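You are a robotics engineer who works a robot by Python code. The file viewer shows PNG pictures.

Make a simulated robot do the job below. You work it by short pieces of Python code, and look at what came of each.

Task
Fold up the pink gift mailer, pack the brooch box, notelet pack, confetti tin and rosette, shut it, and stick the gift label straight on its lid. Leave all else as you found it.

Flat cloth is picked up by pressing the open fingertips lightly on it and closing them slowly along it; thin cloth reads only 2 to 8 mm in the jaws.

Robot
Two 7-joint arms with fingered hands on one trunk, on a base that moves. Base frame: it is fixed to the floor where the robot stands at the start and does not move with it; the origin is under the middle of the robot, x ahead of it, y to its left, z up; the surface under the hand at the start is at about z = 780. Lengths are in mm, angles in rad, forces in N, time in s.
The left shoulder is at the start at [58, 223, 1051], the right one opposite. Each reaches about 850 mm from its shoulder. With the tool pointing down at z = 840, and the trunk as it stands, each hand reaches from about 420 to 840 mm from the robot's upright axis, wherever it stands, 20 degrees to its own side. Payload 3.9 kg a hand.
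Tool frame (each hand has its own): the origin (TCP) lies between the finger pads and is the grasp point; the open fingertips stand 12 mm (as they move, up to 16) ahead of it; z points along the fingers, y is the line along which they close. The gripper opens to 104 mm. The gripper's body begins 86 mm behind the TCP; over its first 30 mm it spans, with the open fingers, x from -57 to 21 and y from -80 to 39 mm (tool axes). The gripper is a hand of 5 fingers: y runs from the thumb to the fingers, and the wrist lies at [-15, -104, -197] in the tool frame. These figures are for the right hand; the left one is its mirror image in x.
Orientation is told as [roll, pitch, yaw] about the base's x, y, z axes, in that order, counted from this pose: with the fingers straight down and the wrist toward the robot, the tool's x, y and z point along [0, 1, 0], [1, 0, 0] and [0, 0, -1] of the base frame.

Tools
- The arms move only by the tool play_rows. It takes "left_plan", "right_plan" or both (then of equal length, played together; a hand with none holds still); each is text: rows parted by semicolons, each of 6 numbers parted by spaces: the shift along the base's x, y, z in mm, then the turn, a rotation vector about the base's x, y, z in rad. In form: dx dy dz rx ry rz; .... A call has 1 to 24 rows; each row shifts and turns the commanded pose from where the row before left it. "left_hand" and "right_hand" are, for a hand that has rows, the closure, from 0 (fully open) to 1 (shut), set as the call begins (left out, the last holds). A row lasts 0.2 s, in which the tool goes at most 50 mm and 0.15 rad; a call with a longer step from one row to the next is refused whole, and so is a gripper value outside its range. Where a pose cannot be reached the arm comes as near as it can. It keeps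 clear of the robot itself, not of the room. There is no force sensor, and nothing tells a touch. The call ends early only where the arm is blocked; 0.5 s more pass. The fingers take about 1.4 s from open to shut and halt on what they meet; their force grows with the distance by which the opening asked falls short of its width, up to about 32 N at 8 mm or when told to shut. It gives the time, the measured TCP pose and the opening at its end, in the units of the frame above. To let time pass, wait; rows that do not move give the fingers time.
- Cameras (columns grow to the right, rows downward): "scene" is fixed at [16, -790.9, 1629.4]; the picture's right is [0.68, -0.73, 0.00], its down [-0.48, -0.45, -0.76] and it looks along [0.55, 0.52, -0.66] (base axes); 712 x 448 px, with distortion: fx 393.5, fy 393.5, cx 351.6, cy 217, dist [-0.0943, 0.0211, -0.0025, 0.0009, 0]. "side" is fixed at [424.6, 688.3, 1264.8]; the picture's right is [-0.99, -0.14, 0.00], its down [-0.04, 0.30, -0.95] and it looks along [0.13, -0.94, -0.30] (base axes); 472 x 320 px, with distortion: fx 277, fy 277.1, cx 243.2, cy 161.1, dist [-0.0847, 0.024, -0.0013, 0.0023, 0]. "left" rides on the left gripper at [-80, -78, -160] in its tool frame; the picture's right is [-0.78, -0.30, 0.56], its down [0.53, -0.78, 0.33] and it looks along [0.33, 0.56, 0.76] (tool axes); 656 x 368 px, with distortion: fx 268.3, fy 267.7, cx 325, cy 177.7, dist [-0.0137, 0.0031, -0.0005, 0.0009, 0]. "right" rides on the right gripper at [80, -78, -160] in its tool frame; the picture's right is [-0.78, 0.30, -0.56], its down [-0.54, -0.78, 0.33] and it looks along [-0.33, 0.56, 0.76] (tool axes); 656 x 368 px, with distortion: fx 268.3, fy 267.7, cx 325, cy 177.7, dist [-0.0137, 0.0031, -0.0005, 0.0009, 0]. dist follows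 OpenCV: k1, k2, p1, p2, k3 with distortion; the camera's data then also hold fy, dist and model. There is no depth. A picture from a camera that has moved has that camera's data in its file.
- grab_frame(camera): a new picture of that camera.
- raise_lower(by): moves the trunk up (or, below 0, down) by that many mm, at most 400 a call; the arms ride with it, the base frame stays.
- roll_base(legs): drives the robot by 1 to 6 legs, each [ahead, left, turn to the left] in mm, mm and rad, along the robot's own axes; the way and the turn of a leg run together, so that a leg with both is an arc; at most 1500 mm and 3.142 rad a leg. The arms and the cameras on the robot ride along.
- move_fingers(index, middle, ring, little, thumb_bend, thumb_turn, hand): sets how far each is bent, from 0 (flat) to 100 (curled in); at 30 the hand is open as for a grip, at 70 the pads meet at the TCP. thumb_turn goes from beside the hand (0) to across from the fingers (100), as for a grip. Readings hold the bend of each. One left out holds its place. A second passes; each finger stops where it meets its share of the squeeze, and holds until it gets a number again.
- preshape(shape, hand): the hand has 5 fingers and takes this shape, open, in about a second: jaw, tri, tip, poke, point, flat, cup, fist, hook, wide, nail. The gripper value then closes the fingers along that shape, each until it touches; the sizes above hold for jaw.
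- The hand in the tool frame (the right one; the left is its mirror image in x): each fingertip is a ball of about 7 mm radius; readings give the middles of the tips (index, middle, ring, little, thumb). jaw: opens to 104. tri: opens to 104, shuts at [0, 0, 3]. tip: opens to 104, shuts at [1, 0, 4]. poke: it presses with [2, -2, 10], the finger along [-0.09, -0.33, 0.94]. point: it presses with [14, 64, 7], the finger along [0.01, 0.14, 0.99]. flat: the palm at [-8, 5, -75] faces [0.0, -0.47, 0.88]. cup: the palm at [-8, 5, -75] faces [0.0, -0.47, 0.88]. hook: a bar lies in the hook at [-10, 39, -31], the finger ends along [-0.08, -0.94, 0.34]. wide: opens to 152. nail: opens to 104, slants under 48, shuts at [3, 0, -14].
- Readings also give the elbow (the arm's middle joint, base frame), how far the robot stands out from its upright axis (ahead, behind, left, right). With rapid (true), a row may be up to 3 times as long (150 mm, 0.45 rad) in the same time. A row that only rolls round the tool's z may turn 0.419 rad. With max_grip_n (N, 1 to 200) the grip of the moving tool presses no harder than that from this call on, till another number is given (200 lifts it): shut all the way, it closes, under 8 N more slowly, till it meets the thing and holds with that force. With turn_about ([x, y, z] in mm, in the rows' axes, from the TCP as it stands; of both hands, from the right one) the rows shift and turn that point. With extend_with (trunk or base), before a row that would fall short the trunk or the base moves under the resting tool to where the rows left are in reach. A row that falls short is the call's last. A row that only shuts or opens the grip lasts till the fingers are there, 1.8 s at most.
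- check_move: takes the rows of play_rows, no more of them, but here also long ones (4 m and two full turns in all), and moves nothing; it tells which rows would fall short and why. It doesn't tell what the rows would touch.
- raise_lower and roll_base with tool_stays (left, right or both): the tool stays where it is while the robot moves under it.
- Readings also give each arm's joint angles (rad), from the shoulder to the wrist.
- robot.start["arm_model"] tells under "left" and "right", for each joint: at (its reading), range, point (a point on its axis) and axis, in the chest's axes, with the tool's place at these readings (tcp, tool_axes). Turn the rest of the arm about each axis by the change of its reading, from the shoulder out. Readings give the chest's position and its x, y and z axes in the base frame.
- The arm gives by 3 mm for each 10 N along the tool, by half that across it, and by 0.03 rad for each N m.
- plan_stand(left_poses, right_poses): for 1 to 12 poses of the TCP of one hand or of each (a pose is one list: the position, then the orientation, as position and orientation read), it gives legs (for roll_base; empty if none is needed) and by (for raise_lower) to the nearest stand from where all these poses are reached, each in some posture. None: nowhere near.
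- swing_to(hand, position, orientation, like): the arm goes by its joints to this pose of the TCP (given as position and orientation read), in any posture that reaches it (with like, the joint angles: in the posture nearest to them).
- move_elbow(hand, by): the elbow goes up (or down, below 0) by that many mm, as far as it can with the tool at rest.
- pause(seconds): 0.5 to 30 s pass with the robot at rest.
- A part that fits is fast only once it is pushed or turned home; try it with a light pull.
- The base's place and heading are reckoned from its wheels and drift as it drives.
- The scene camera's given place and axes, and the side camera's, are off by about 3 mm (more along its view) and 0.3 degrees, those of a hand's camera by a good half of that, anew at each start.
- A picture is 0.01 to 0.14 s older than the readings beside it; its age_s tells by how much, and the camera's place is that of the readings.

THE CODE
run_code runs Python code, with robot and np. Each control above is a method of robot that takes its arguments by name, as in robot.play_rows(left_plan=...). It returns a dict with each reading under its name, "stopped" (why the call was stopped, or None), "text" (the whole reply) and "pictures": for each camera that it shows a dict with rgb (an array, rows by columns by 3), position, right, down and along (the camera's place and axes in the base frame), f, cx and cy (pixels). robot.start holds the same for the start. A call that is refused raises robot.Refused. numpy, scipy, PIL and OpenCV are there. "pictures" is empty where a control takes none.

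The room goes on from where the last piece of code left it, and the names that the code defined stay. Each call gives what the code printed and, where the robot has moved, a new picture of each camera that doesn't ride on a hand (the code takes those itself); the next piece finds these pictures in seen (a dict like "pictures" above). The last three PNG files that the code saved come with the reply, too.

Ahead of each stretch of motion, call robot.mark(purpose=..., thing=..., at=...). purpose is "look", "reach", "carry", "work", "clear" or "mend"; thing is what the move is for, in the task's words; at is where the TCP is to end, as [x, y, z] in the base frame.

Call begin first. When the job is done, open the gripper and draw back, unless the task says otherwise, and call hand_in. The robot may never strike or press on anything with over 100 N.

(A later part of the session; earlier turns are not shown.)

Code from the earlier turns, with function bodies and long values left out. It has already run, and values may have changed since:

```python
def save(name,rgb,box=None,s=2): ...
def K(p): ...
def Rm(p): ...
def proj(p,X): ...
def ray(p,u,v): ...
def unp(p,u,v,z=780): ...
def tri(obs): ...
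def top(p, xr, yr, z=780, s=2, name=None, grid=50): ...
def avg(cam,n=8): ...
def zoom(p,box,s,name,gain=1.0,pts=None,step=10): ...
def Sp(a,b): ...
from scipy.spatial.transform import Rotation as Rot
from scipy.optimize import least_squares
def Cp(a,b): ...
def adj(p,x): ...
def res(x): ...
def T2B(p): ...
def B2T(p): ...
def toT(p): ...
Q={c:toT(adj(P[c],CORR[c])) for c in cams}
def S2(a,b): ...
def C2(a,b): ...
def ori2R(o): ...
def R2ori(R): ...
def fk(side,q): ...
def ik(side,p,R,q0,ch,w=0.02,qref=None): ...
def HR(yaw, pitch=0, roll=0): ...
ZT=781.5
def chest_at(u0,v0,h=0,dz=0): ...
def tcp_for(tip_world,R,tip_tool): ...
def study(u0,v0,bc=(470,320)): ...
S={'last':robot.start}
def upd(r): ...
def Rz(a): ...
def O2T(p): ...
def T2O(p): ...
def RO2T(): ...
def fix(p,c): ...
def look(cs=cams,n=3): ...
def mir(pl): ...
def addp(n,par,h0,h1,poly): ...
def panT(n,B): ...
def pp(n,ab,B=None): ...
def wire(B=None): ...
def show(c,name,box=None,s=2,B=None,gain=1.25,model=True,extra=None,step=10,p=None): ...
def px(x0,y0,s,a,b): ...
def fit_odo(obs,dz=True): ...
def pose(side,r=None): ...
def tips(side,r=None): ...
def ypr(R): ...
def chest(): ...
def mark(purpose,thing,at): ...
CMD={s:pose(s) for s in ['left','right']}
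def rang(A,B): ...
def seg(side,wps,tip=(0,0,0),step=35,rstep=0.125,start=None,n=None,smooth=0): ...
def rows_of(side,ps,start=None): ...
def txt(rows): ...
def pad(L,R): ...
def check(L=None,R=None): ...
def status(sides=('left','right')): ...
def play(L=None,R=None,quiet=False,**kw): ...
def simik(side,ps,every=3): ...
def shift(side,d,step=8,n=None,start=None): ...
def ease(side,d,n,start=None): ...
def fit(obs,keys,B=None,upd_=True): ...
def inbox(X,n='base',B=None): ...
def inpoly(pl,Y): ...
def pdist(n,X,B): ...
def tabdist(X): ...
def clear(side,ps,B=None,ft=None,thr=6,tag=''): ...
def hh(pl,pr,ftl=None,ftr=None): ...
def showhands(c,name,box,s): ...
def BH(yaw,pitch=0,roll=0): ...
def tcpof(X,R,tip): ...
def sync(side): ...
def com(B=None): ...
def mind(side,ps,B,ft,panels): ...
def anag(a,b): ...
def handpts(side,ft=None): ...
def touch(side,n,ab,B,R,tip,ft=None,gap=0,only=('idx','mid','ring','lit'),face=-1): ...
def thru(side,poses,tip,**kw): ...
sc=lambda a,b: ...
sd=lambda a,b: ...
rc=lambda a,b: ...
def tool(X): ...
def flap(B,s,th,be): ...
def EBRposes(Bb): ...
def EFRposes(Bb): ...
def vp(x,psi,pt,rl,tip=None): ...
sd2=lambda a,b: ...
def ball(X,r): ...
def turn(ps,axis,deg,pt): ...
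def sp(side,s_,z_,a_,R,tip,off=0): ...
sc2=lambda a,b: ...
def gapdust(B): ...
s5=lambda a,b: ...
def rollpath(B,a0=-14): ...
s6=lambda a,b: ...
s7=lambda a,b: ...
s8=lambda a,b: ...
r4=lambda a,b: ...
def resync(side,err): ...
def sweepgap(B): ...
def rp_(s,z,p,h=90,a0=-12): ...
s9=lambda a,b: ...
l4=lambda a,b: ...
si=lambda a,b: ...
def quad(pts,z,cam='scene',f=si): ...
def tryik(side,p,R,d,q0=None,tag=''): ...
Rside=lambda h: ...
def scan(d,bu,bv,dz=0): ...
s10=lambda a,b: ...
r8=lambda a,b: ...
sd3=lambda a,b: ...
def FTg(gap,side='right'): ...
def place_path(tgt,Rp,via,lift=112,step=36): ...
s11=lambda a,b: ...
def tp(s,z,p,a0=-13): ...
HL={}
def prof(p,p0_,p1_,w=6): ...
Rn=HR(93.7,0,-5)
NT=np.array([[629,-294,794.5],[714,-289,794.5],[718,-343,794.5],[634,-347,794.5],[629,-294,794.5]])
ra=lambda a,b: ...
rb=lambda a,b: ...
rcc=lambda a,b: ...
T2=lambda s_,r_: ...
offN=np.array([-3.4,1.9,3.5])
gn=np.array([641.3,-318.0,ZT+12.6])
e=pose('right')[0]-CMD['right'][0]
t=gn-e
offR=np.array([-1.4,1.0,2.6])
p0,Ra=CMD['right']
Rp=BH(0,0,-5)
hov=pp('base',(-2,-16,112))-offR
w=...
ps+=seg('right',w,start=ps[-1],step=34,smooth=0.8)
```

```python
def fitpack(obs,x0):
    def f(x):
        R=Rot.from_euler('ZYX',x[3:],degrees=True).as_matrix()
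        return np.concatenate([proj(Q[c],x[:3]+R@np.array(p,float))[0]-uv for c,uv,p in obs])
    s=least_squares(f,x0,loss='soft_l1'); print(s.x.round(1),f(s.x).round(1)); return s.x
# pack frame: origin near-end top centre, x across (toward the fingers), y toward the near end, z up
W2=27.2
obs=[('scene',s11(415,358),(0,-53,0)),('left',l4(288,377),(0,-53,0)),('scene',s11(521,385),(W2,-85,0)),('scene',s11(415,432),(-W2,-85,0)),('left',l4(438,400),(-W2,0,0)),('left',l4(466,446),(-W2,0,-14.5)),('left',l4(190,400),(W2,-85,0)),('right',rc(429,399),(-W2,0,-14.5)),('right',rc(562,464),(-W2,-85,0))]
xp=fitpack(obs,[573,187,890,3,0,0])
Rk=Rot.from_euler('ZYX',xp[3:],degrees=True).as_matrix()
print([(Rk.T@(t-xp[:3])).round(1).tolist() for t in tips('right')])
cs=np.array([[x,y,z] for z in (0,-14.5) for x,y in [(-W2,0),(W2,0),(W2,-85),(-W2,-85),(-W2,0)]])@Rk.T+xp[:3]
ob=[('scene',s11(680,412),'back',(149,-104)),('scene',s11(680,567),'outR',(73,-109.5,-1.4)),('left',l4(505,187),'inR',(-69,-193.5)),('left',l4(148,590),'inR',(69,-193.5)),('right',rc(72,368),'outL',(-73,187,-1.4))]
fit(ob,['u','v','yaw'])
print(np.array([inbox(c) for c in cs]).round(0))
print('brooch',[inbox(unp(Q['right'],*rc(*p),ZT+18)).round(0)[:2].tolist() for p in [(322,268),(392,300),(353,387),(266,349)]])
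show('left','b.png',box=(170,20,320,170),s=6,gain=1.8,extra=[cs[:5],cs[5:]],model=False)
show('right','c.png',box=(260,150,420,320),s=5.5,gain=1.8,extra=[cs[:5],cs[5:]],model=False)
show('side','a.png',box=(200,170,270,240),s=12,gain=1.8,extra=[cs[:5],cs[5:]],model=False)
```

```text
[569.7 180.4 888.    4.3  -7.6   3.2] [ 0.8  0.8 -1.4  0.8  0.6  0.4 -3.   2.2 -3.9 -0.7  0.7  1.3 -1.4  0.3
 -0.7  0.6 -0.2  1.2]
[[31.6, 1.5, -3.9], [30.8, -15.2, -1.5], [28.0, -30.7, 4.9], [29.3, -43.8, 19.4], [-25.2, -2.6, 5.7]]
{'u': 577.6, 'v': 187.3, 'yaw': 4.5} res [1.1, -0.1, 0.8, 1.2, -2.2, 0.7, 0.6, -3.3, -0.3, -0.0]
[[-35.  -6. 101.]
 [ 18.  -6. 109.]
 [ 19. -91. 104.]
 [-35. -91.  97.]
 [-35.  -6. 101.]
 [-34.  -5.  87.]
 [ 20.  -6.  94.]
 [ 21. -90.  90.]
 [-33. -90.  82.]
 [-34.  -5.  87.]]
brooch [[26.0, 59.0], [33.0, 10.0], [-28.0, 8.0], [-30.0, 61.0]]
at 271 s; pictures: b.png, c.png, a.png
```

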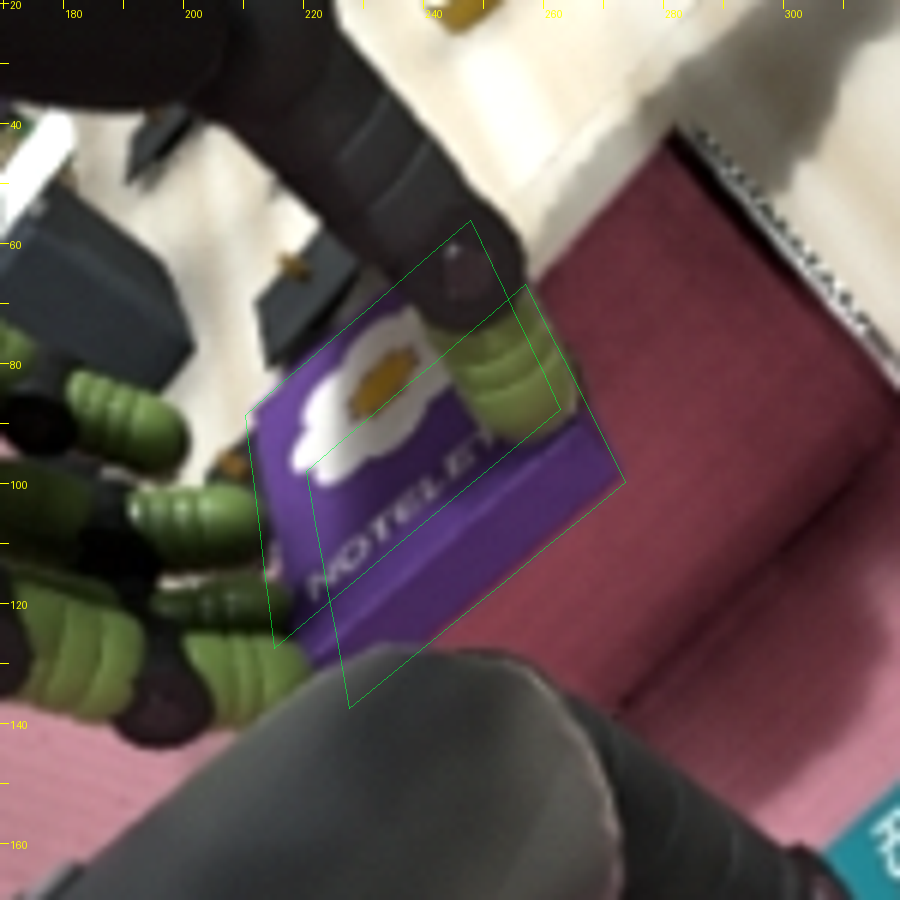

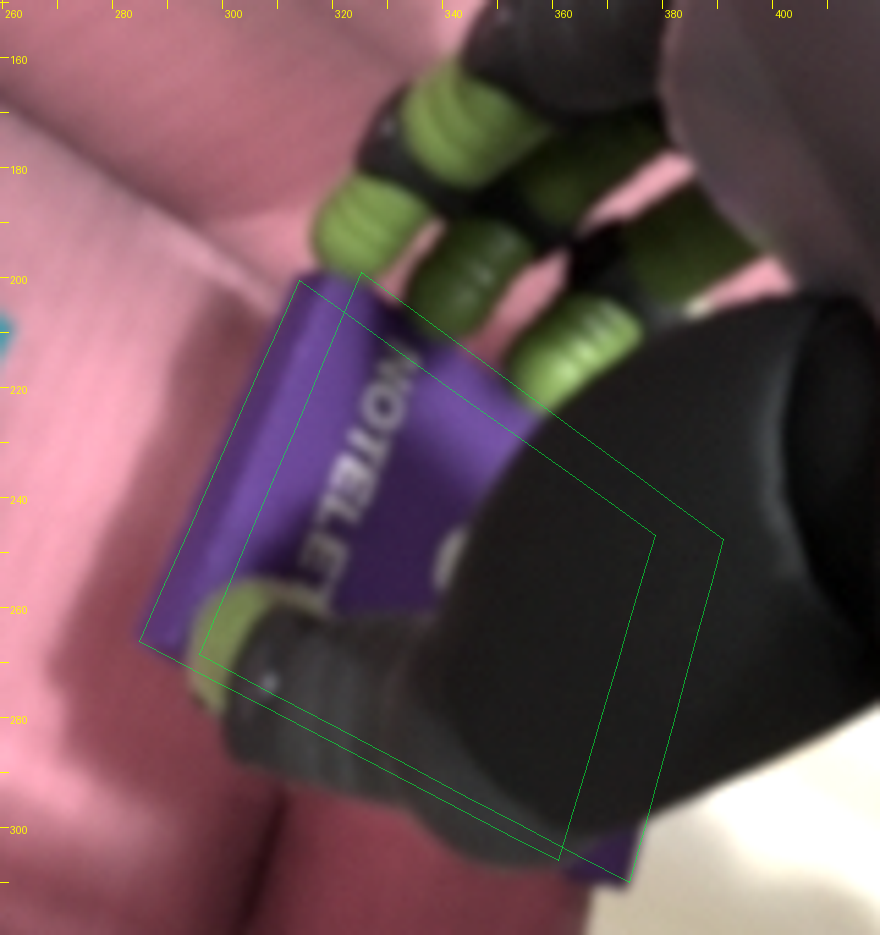

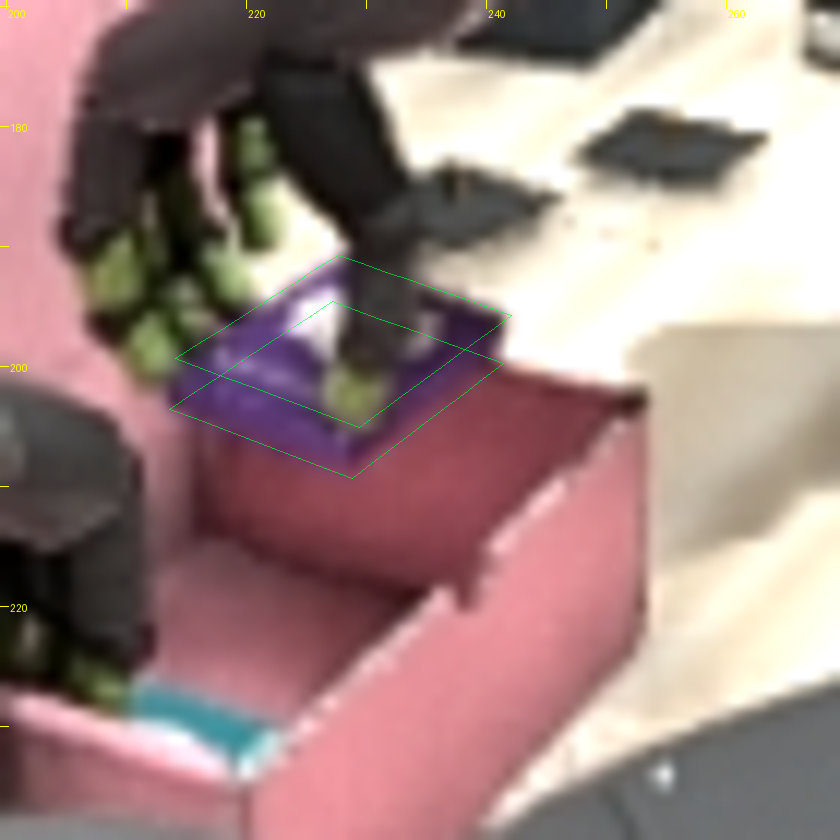

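```python
adir=pp('base',(1,0,0))-pp('base',(0,0,0)); bdir=pp('base',(0,1,0))-pp('base',(0,0,0))
ps=ease('right',adir*4+bdir*2+[0,0,-86],8)
play(R=ps); print(inbox(pose('right')[0]), S['last']['right_fingertips'])
look()
show('left','b.png',box=(170,0,400,200),s=4.5,gain=1.8,model=False)
show('right','c.png',s=1.5,gain=1.6)
show('side','a.png',box=(190,170,270,250),s=11,gain=1.8,model=False)
```

```text
left tcp [558.5 295.6 833.3] [-94.5   4.4   0.1] err [2.  2.2 5. ] [-0.7 -0.1  0.5] q [ 1.41  0.91 -1.17  1.56  2.   -1.35 -1.1 ] gap 2.2 bend [70.0, 70.0, 71.0, 72.0, 67.0, 100.0]
   tips [[549.7, 286.6, 831.6], [567.6, 287.5, 829.9], [584.8, 288.9, 834.1], [599.3, 289.9, 848.3], [558.3, 306.3, 829.4]]
right tcp [576.  179.4 810.2] [ 3.1 -0.  -5.1] err [-2.5  0.9  3.8] [-0.1 -0.  -0.1] q [ 1.58  0.04 -1.53  1.57  0.76 -1.61  1.43] gap 40.9 bend [53.0, 53.0, 58.0, 58.0, 55.0, 100.0]
   tips [[604.5, 186.7, 805.8], [604.8, 169.8, 807.2], [601.9, 153.6, 814.2], [603.0, 139.8, 826.1], [547.5, 177.7, 807.5]]
[-2.19517535 -7.76025724 27.20102481] [[6.1, 28.8, 3.9], [-10.8, 28.2, 4.0], [-27.4, 24.5, -1.6], [-42.2, 24.8, -12.2], [0.1, -28.6, 2.7]]
at 273 s; pictures: scene, side, b.png, c.png, a.png
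```

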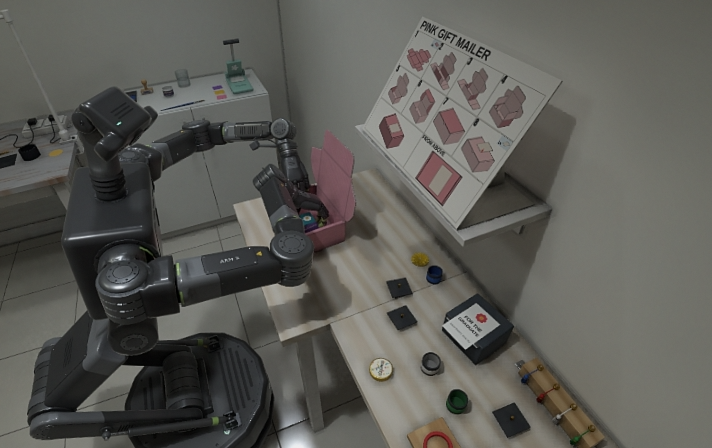

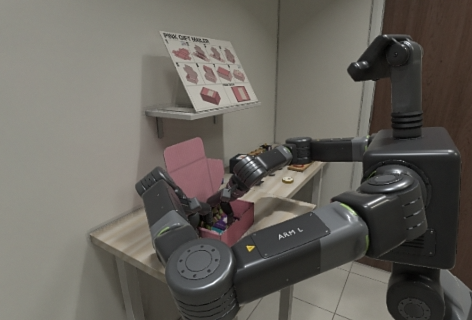

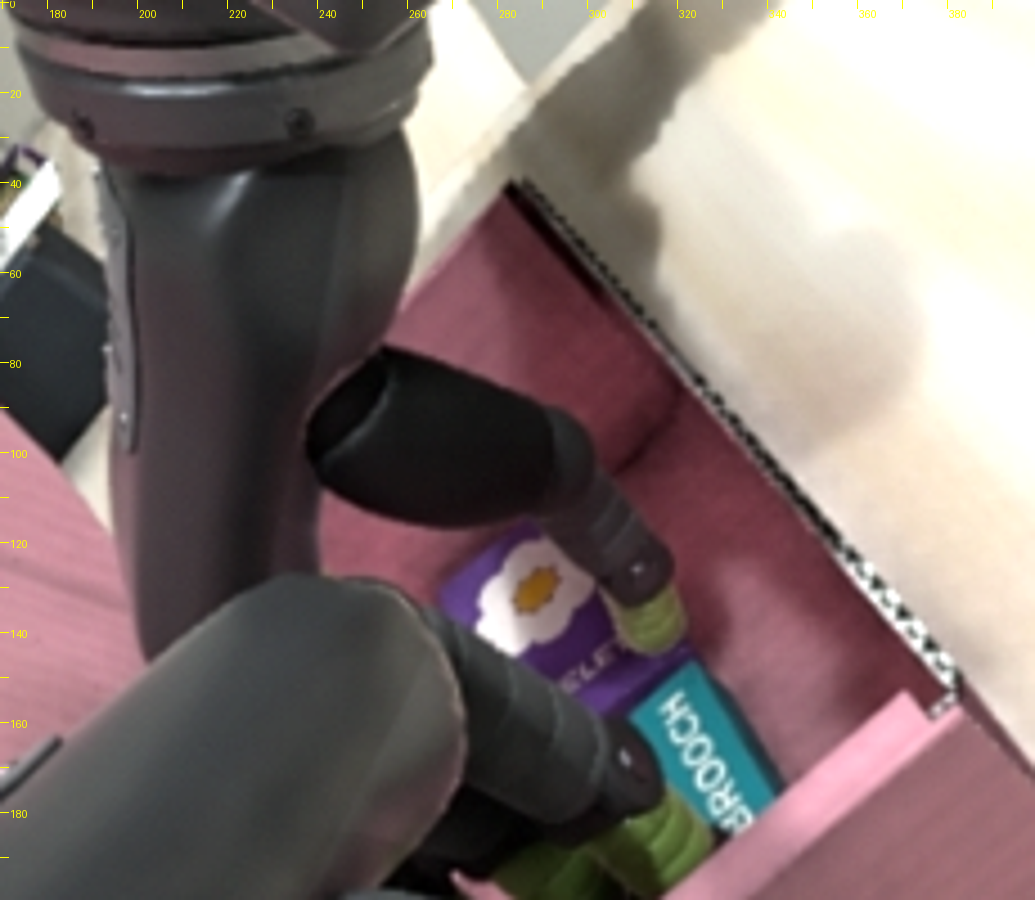

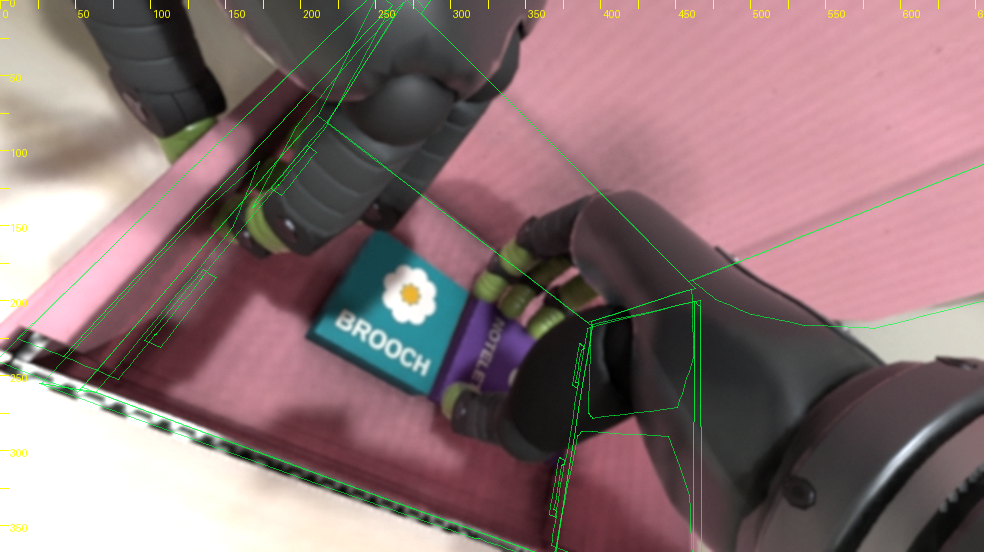

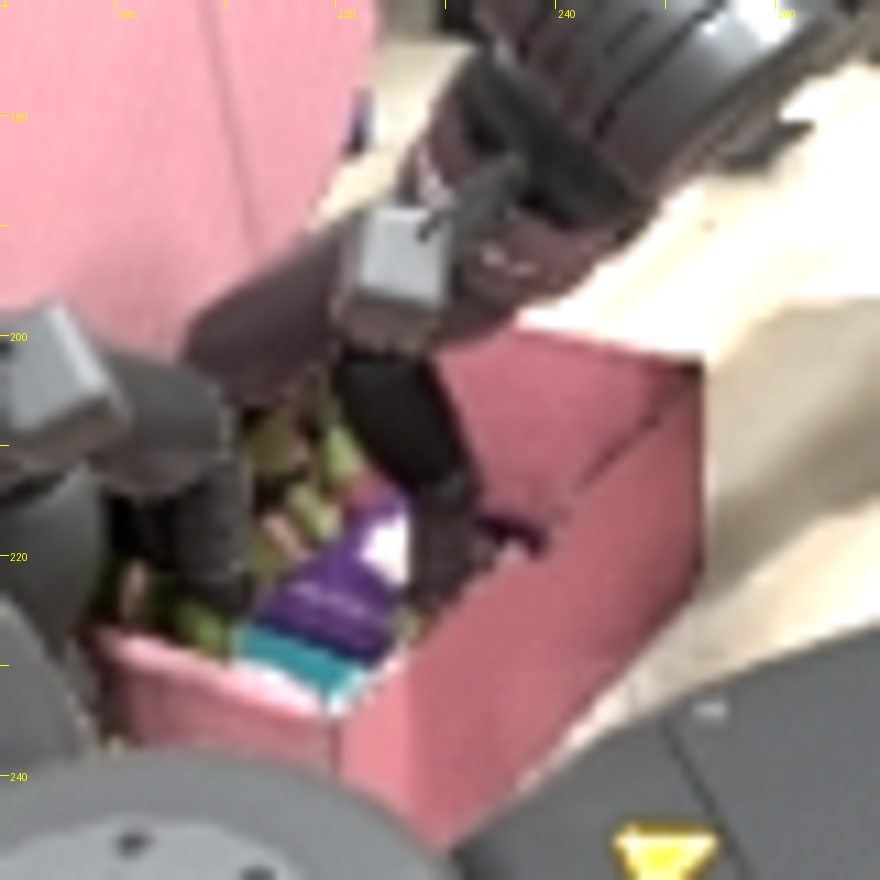

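```python
ps=ease('right',bdir*3+[0,0,-3],1); ps+=ease('right',bdir*5+[0,0,-2],2,start=ps[-1])
play(R=ps,quiet=True); print(pose('right')[0]-CMD['right'][0])
mark('clear','notelet pack',pp('base',(-5,-5,125)))
play(R=[CMD['right']],right_hand=0.57,quiet=True); print(S['last']['right_fingertips'])
clear('right',pose('right'),thr=10)
look(['right','left']); show('right','c.png',s=1.5,gain=1.6,model=False); show('left','b.png',box=(170,0,400,200),s=4.5,gain=1.8,model=False)
```

```text
[-2.03416155  1.50998355  2.30102481]
[[6.3, 39.0, 4.4], [-11.2, 40.1, 4.0], [-28.0, 40.3, 1.1], [-41.7, 42.5, -11.9], [-0.1, -41.4, 2.8]]
 | base:idxTIP 8i; front:thumbB 4i; back:midP 5i
at 276 s; pictures: scene, side, c.png, b.png
```

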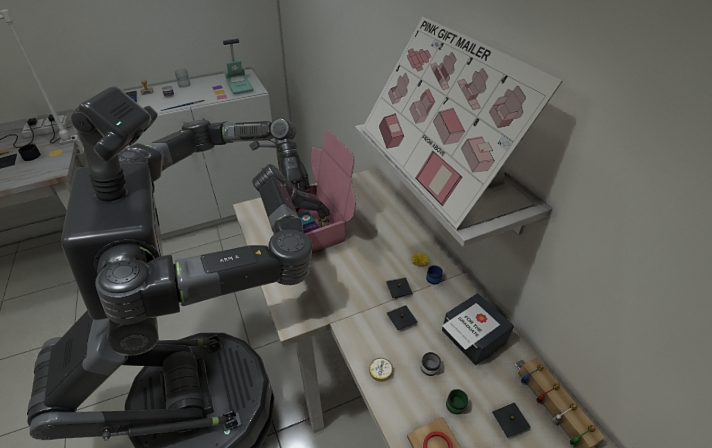

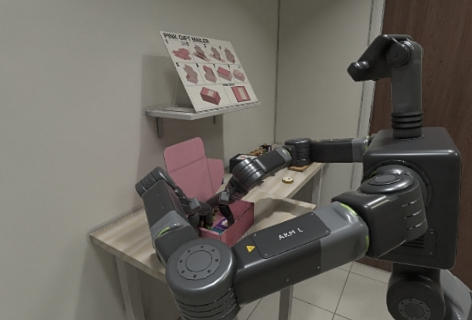

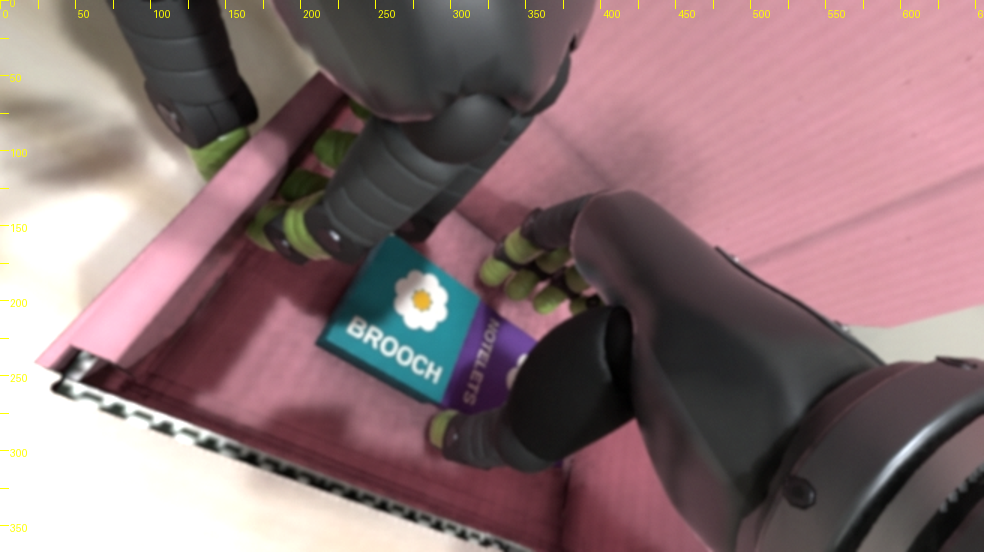

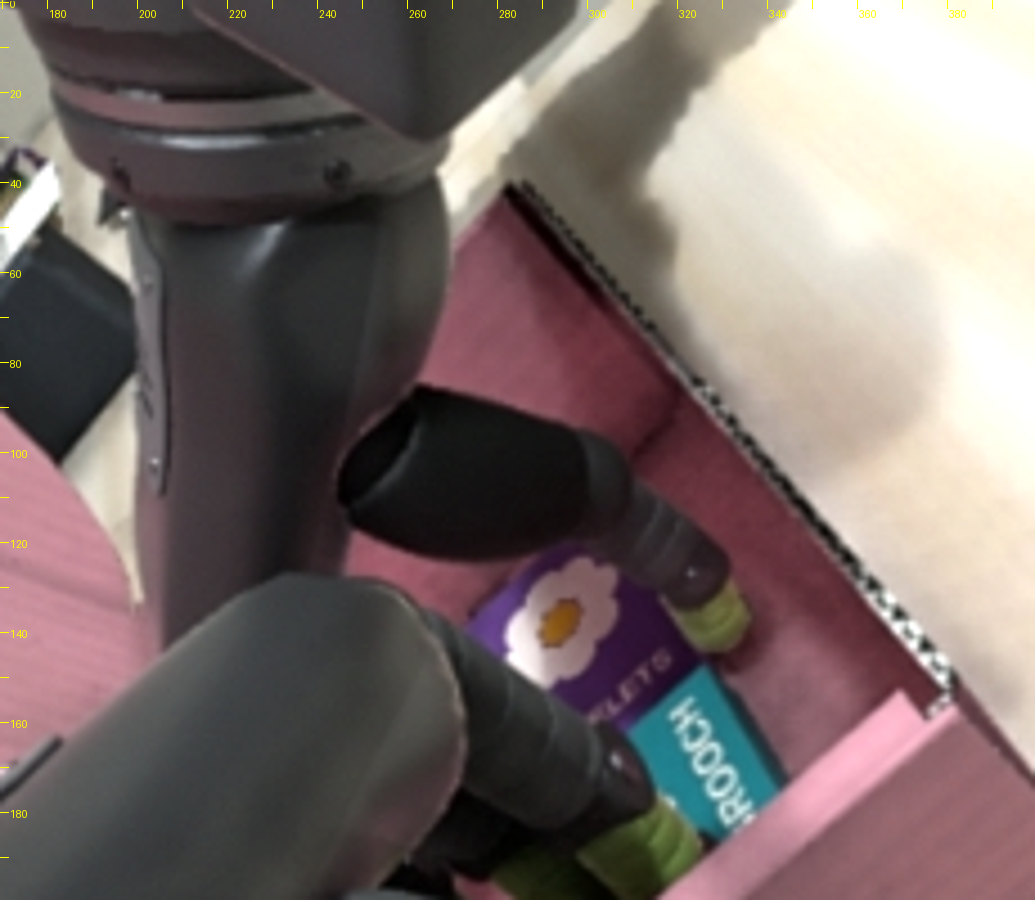

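```python
offR=np.array([-2.0,1.3,2.5])
p0,Ra=CMD['right']; Rt=HR(10); gt=np.array([564,-343.2,ZT+11.6])+Rt@np.array([2.5,0,0]); t=gt-offR
pA=seg('right',[(p0+[0,0,45],Ra),(pp('base',(-8,-8,108))-offR,BH(0,0,-3)),(pp('base',(-22,-70,122))-offR,HR(6))],step=34,smooth=0.6)
pB=seg('right',[(np.array([556,-60,900.]),HR(8)),(np.array([562,-290,870.]),Rt),(t+[0,0,45],Rt)],start=pA[-1],step=42,smooth=0.8)+[(t+[0,0,24],Rt),(t+[0,0,10],Rt),(t+[0,0,2],Rt),(t,Rt)]
for k,p in enumerate(pA+pB[:3]): clear('right',(p[0]+offR,p[1]),ft=FTg(70),thr=8,tag=k)
check(R=pA+pB)
mark('reach','confetti tin',gt)
play(R=pA,quiet=True); play(R=pB,right_hand=0.535)
look(['right','scene','left']); show('right','c.png',s=1.5,model=False); show('scene','a.png',box=(260,170,380,290),s=8)
```

```text
0 | front:thumbB 7i; back:midP 8i; lid:midP 8i
1 | 
2 | 
3 | 
4 | 
5 | 
6 | 
7 | 
every row is in reach
right fingertips at the last pose, as now bent (base frame): [[435.0, -536.0, 789.0], [432.0, -553.0, 789.0], [428.0, -569.0, 792.0], [426.0, -583.0, 805.0], [355.0, -524.0, 790.0]]
left tcp [558.  294.2 833.1] [-94.5   4.2   0.2] err [1.5 0.8 4.8] [-0.5 -0.2  0.5] q [ 1.4   0.91 -1.17  1.55  2.   -1.35 -1.11] gap 2.2 bend [70.0, 70.0, 71.0, 72.0, 67.0, 100.0]
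   tips [[549.3, 285.2, 829.2], [568.1, 286.3, 830.0], [584.3, 287.5, 833.9], [599.9, 288.5, 847.1], [557.3, 304.1, 830.6]]
right tcp [ 564.1 -341.4  792.5] [9.9 0.1 0.1] err [-1.5  0.6  1.9] [ 0.1 -0.1 -0.1] q [ 1.27  1.44 -1.25  1.78  1.34 -0.81  0.24] gap 69.2 bend [43.0, 43.0, 43.0, 43.0, 44.0, 99.0]
   tips [[604.1, -327.7, 788.5], [606.8, -345.4, 787.9], [610.9, -361.7, 791.6], [615.8, -376.3, 805.0], [522.3, -348.9, 789.7]]
at 282 s; pictures: scene, side, c.png, a.png
```

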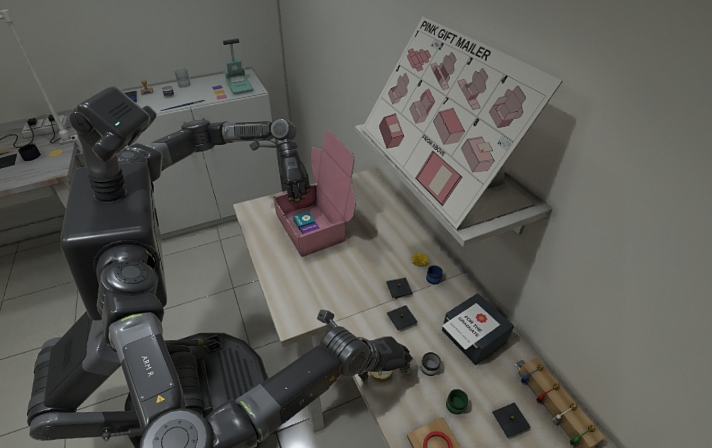

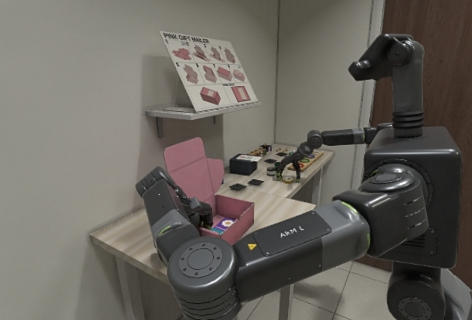

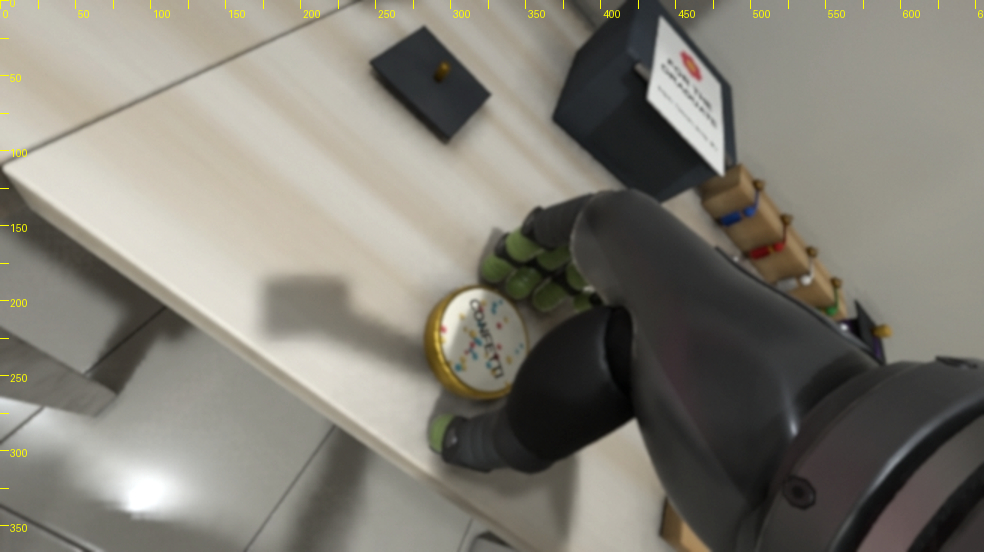

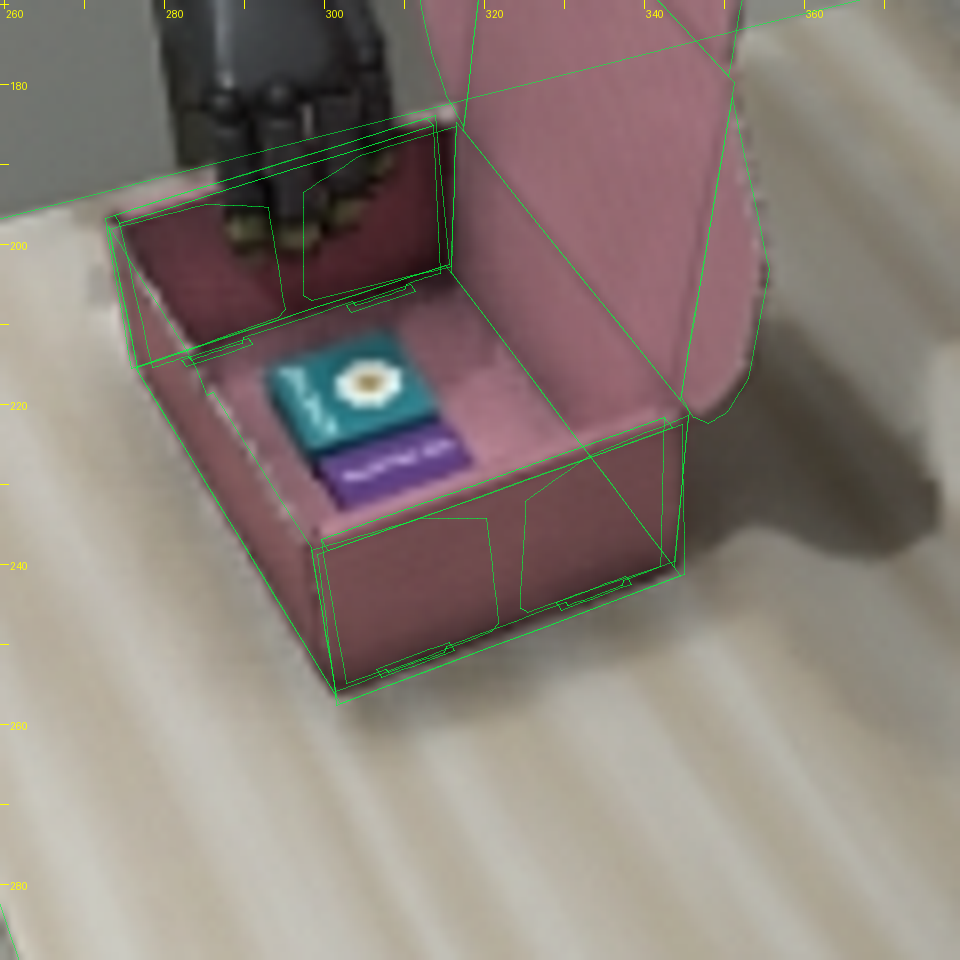

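```python
HL['tin']=dict(Q)
play(R=[CMD['right']],right_hand=1.0,max_grip_n=14); print(S['last']['right_fingertips'])
look()
show('left','b.png',box=(230,20,400,200),s=5.5,gain=1.8,model=False)
show('side','a.png',box=(190,180,270,250),s=11,gain=1.6,model=False)
show('right','c.png',box=(260,150,420,320),s=5.5,model=False)
```

```text
left tcp [557.5 294.2 833. ] [-94.7   4.1   0. ] err [1.1 0.9 4.7] [-0.5 -0.   0.3] q [ 1.4   0.91 -1.17  1.55  2.   -1.35 -1.11] gap 2.4 bend [70.0, 70.0, 71.0, 72.0, 67.0, 100.0]
   tips [[552.2, 286.8, 830.2], [567.6, 286.3, 829.9], [583.9, 287.5, 833.7], [599.2, 287.3, 846.8], [558.1, 304.0, 830.2]]
right tcp [ 562.7 -341.2  793.6] [9.9 0.  0.1] err [-2.9  0.9  3. ] [ 0.1  0.  -0.1] q [ 1.27  1.44 -1.25  1.79  1.34 -0.81  0.24] gap 47.3 bend [52.0, 52.0, 55.0, 56.0, 52.0, 100.0]
   tips [[592.7, -330.1, 788.5], [595.7, -347.1, 789.3], [594.4, -363.6, 792.9], [597.3, -377.9, 805.4], [530.8, -346.4, 790.7]]
[[5.7, 31.5, 5.1], [-11.5, 31.5, 4.3], [-27.6, 27.4, 0.7], [-42.1, 27.8, -11.8], [0.4, -32.3, 2.9]]
at 283 s; pictures: scene, side, b.png, a.png, c.png
```

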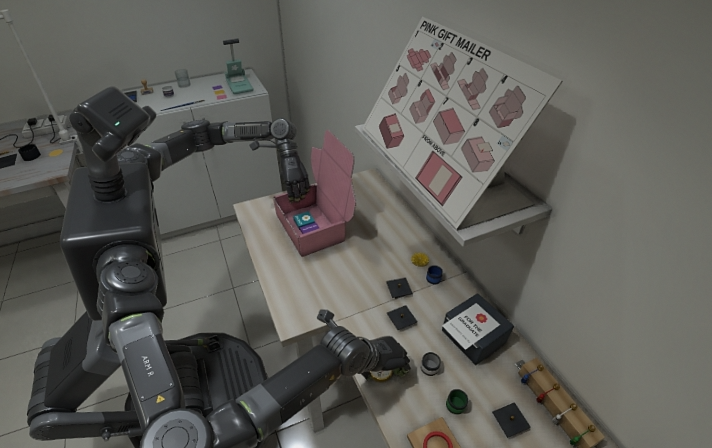

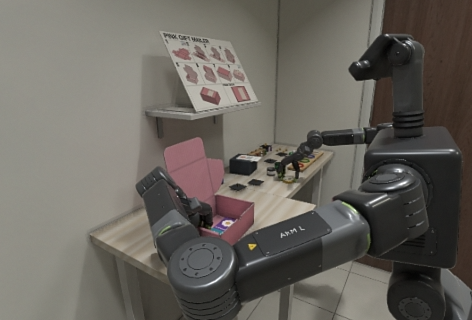

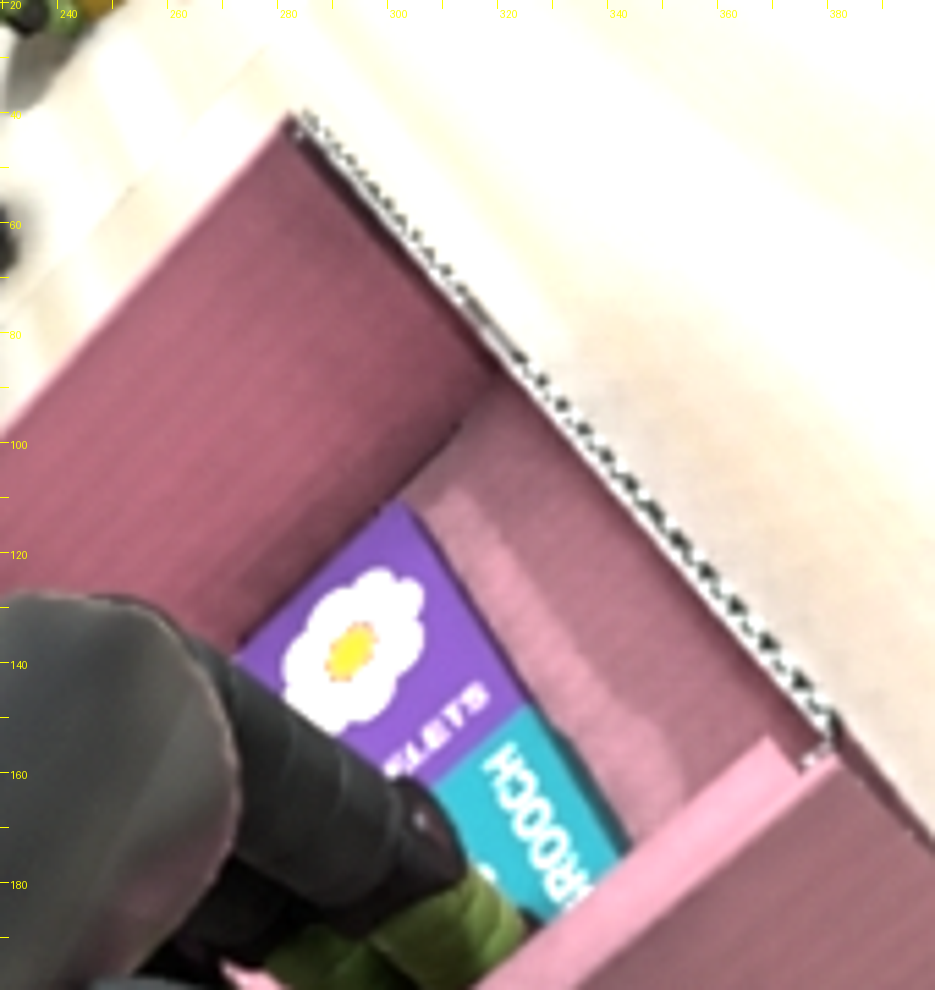

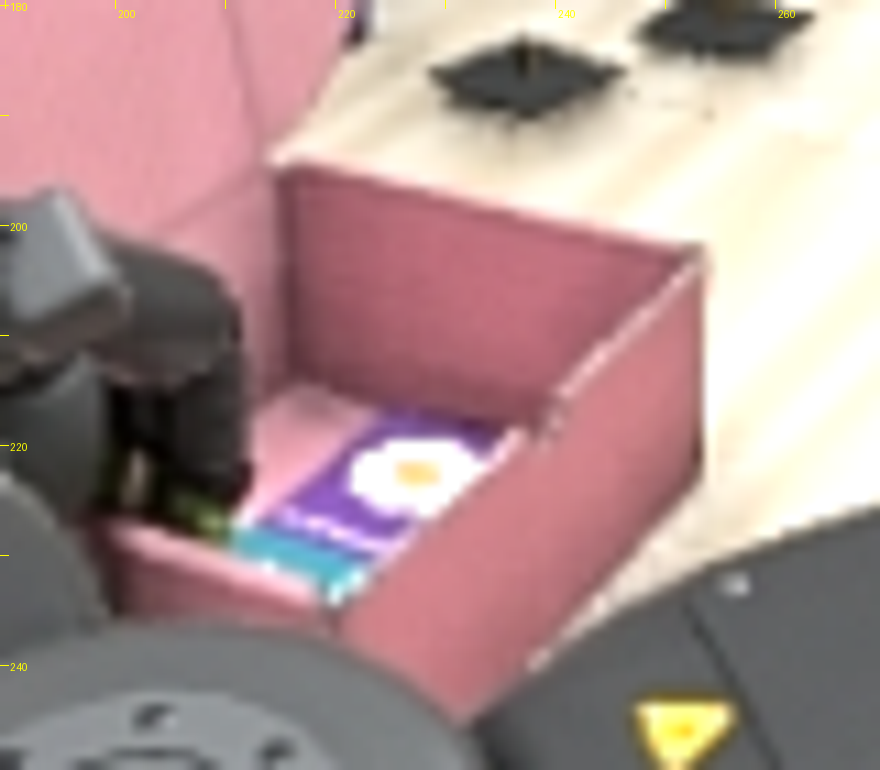

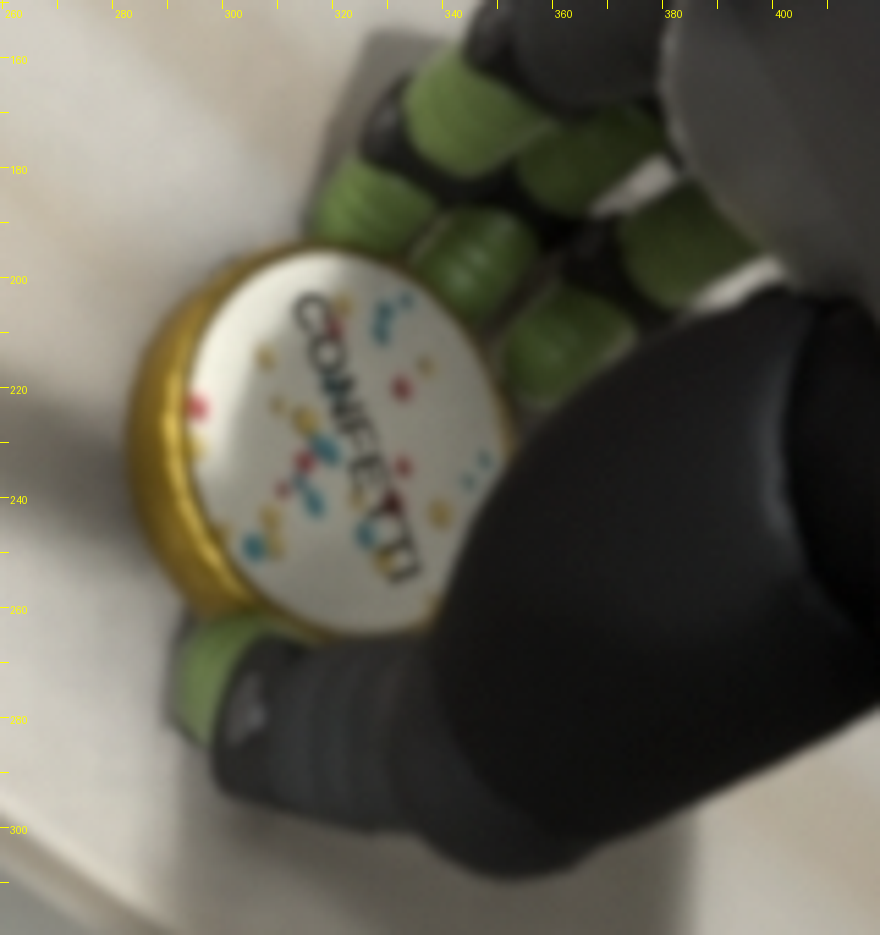

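```python
l5=lambda a,b:px(230,20,5.5,a,b); sd4=lambda a,b:px(190,180,11,a,b)
ob=[('scene',s11(337,700),'outR',(-73,-109.5,-1.4)),('scene',s11(683,572),'outR',(73,-109.5,-1.4)),('scene',s11(316,543),'outR',(-73,-187,-1.4)),('scene',s11(103,210),'outL',(-73,187,-1.4)),('scene',s11(452,106),'outL',(73,187,0)),
('left',l5(288,112),'inR',(-69,-193.5)),('left',l5(770,737),'inL',(-69,193.5,-1.4)),('left',l5(838,756),'outL',(-73,187,-1.4)),('left',l5(462,424),'base',(-51,-100.5,1.4)),('side',sd4(703,248),'outR',(-73,-187,-1.4)),('side',sd4(703,478),'base',(-72.7,-109.5,-1.4)),('side',sd4(335,605),'outL',(-73,187,-1.4))]
fit(ob,['u','v','yaw'])
X,res=tri([(Q['left'],*l5(351,651)),(Q['side'],*sd4(417,473))]); print('flower',inbox(X).round(1),res)
for z in (10,12,14):
    print(z,[inbox(unp(Q['scene'],*s11(*p),783+1.4+z)).round(0)[:2].tolist() for p in [(318,462),(456,424)]],[inbox(unp(Q['left'],*l5(*p),783+1.4+z)).round(0)[:2].tolist() for p in [(403,500),(351,651)]])
for z in (15,17):
    print('brooch',z,[inbox(unp(Q['scene'],*s11(*p),783+1.4+z)).round(0)[:2].tolist() for p in [(262,372),(388,330),(441,412),(312,452)]],inbox(unp(Q['left'],*l5(530,705),783+1.4+z)).round(0))
```

```text
{'u': 576.9, 'v': 187.1, 'yaw': 3.9} res [-0.5, 1.0, 0.0, 1.0, -0.3, 1.8, 0.2, 0.7, -1.8, 1.3, -1.5, 1.3, -0.1, -0.2, 0.8, 1.7, -2.2, -1.5, 2.2, -0.9, 1.6, -0.5, -0.4, 0.5]
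flower [ -6.6 -38.8  17.7] [array([0.1, 0.1]), array([ 0., -0.])]
10 [[-30.0, 6.0], [28.0, 1.0]] [[-32.0, -74.0], [-4.0, -47.0]]
12 [[-31.0, 4.0], [27.0, -1.0]] [[-33.0, -72.0], [-5.0, -45.0]]
14 [[-31.0, 2.0], [26.0, -3.0]] [[-33.0, -69.0], [-6.0, -42.0]]
brooch 15 [[-31.0, 62.0], [25.0, 63.0], [23.0, 5.0], [-32.0, 7.0]] [-33.   9.  16.]
brooch 17 [[-32.0, 60.0], [24.0, 61.0], [23.0, 3.0], [-32.0, 5.0]] [-34.  12.  18.]
at 283 s; pictures: none, as the robot has not moved
```

```python
offR=np.array([-2.0,1.0,3.0])
Rp=BH(0); tgt=pp('base',(-2,-35,25.3))
via=[((560,-280,ZT+85),HR(9)),((558,-60,ZT+112),HR(6)),(pp('base',(-20,-110,0))[:2],Rp),(pp('base',(-8,-55,0))[:2],Rp)]
ps=place_path(tgt,Rp,via,lift=116,step=40); print(len(ps))
for k in range(len(ps)-10,len(ps)): p=ps[k]; clear('right',(p[0]+offR,p[1]),thr=12,tag='%d %s'%(k,inbox(p[0]+offR).round(0)))
check(R=ps)
mark('carry','confetti tin',tgt)
play(R=ps); print(inbox(pose('right')[0]),S['last']['right_fingertips'])
look()
show('left','b.png',box=(170,0,400,200),s=4.5,gain=1.8,model=False)
show('right','c.png',s=1.5,gain=1.6,model=False)
show('side','a.png',box=(190,170,270,250),s=11,gain=1.8,model=False)
```

```text
20
10 [ -30. -180.  115.] | 
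11 [ -26. -141.  117.] | 
12 [ -20. -103.  117.] | 
13 [-12. -65. 116.] | 
14 [ -4. -40. 101.] | 
15 [ -2. -35.  65.] | 
16 [ -2. -35.  47.] | front:thumbB 10i; back:midD 11i
17 [ -2. -35.  34.] | front:thumbB 9i; back:midD 10i; spR:litP 12o; inR:litP 12o
18 [ -2. -35.  27.] | front:thumbB 9i; back:midD 9i; spR:litP 11o; inR:litP 11o
19 [ -2. -35.  25.] | front:thumbB 9i; back:midD 9i; spR:litP 10o; inR:litP 10o
every row is in reach
right fingertips at the last pose, as now bent (base frame): [[630.0, -88.0, 804.0], [625.0, -104.0, 804.0], [615.0, -119.0, 807.0], [611.0, -134.0, 820.0], [569.0, -73.0, 805.0]]
left tcp [557.7 294.5 833. ] [-94.7   4.2   0. ] err [1.3 1.2 4.7] [-0.6 -0.   0.3] q [ 1.4   0.91 -1.17  1.55  2.   -1.35 -1.1 ] gap 2.2 bend [70.0, 70.0, 71.0, 72.0, 67.0, 100.0]
   tips [[551.2, 286.4, 830.2], [569.7, 285.9, 829.5], [584.1, 287.8, 833.7], [598.8, 288.7, 847.6], [558.3, 304.3, 830.2]]
right tcp [577.1 154.  806.4] [ 3.6 -0.1 -0.2] err [-2.2  3.   1.1] [-0.2  0.1 -0.3] q [ 1.54  0.17 -1.5   1.7   0.75 -1.55  1.43] gap 45.8 bend [52.0, 51.0, 57.0, 57.0, 54.0, 100.0]
   tips [[608.1, 161.7, 801.2], [609.2, 144.5, 802.1], [603.1, 128.0, 805.3], [605.3, 113.0, 818.8], [546.0, 150.8, 803.4]]
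[ -2.09766104 -33.03100697  23.40102481] [[5.7, 31.5, 5.1], [-11.5, 31.5, 4.3], [-27.6, 24.3, 1.1], [-42.8, 25.6, -12.3], [-1.2, -31.2, 3.1]]
at 288 s; pictures: scene, side, b.png, c.png, a.png
```

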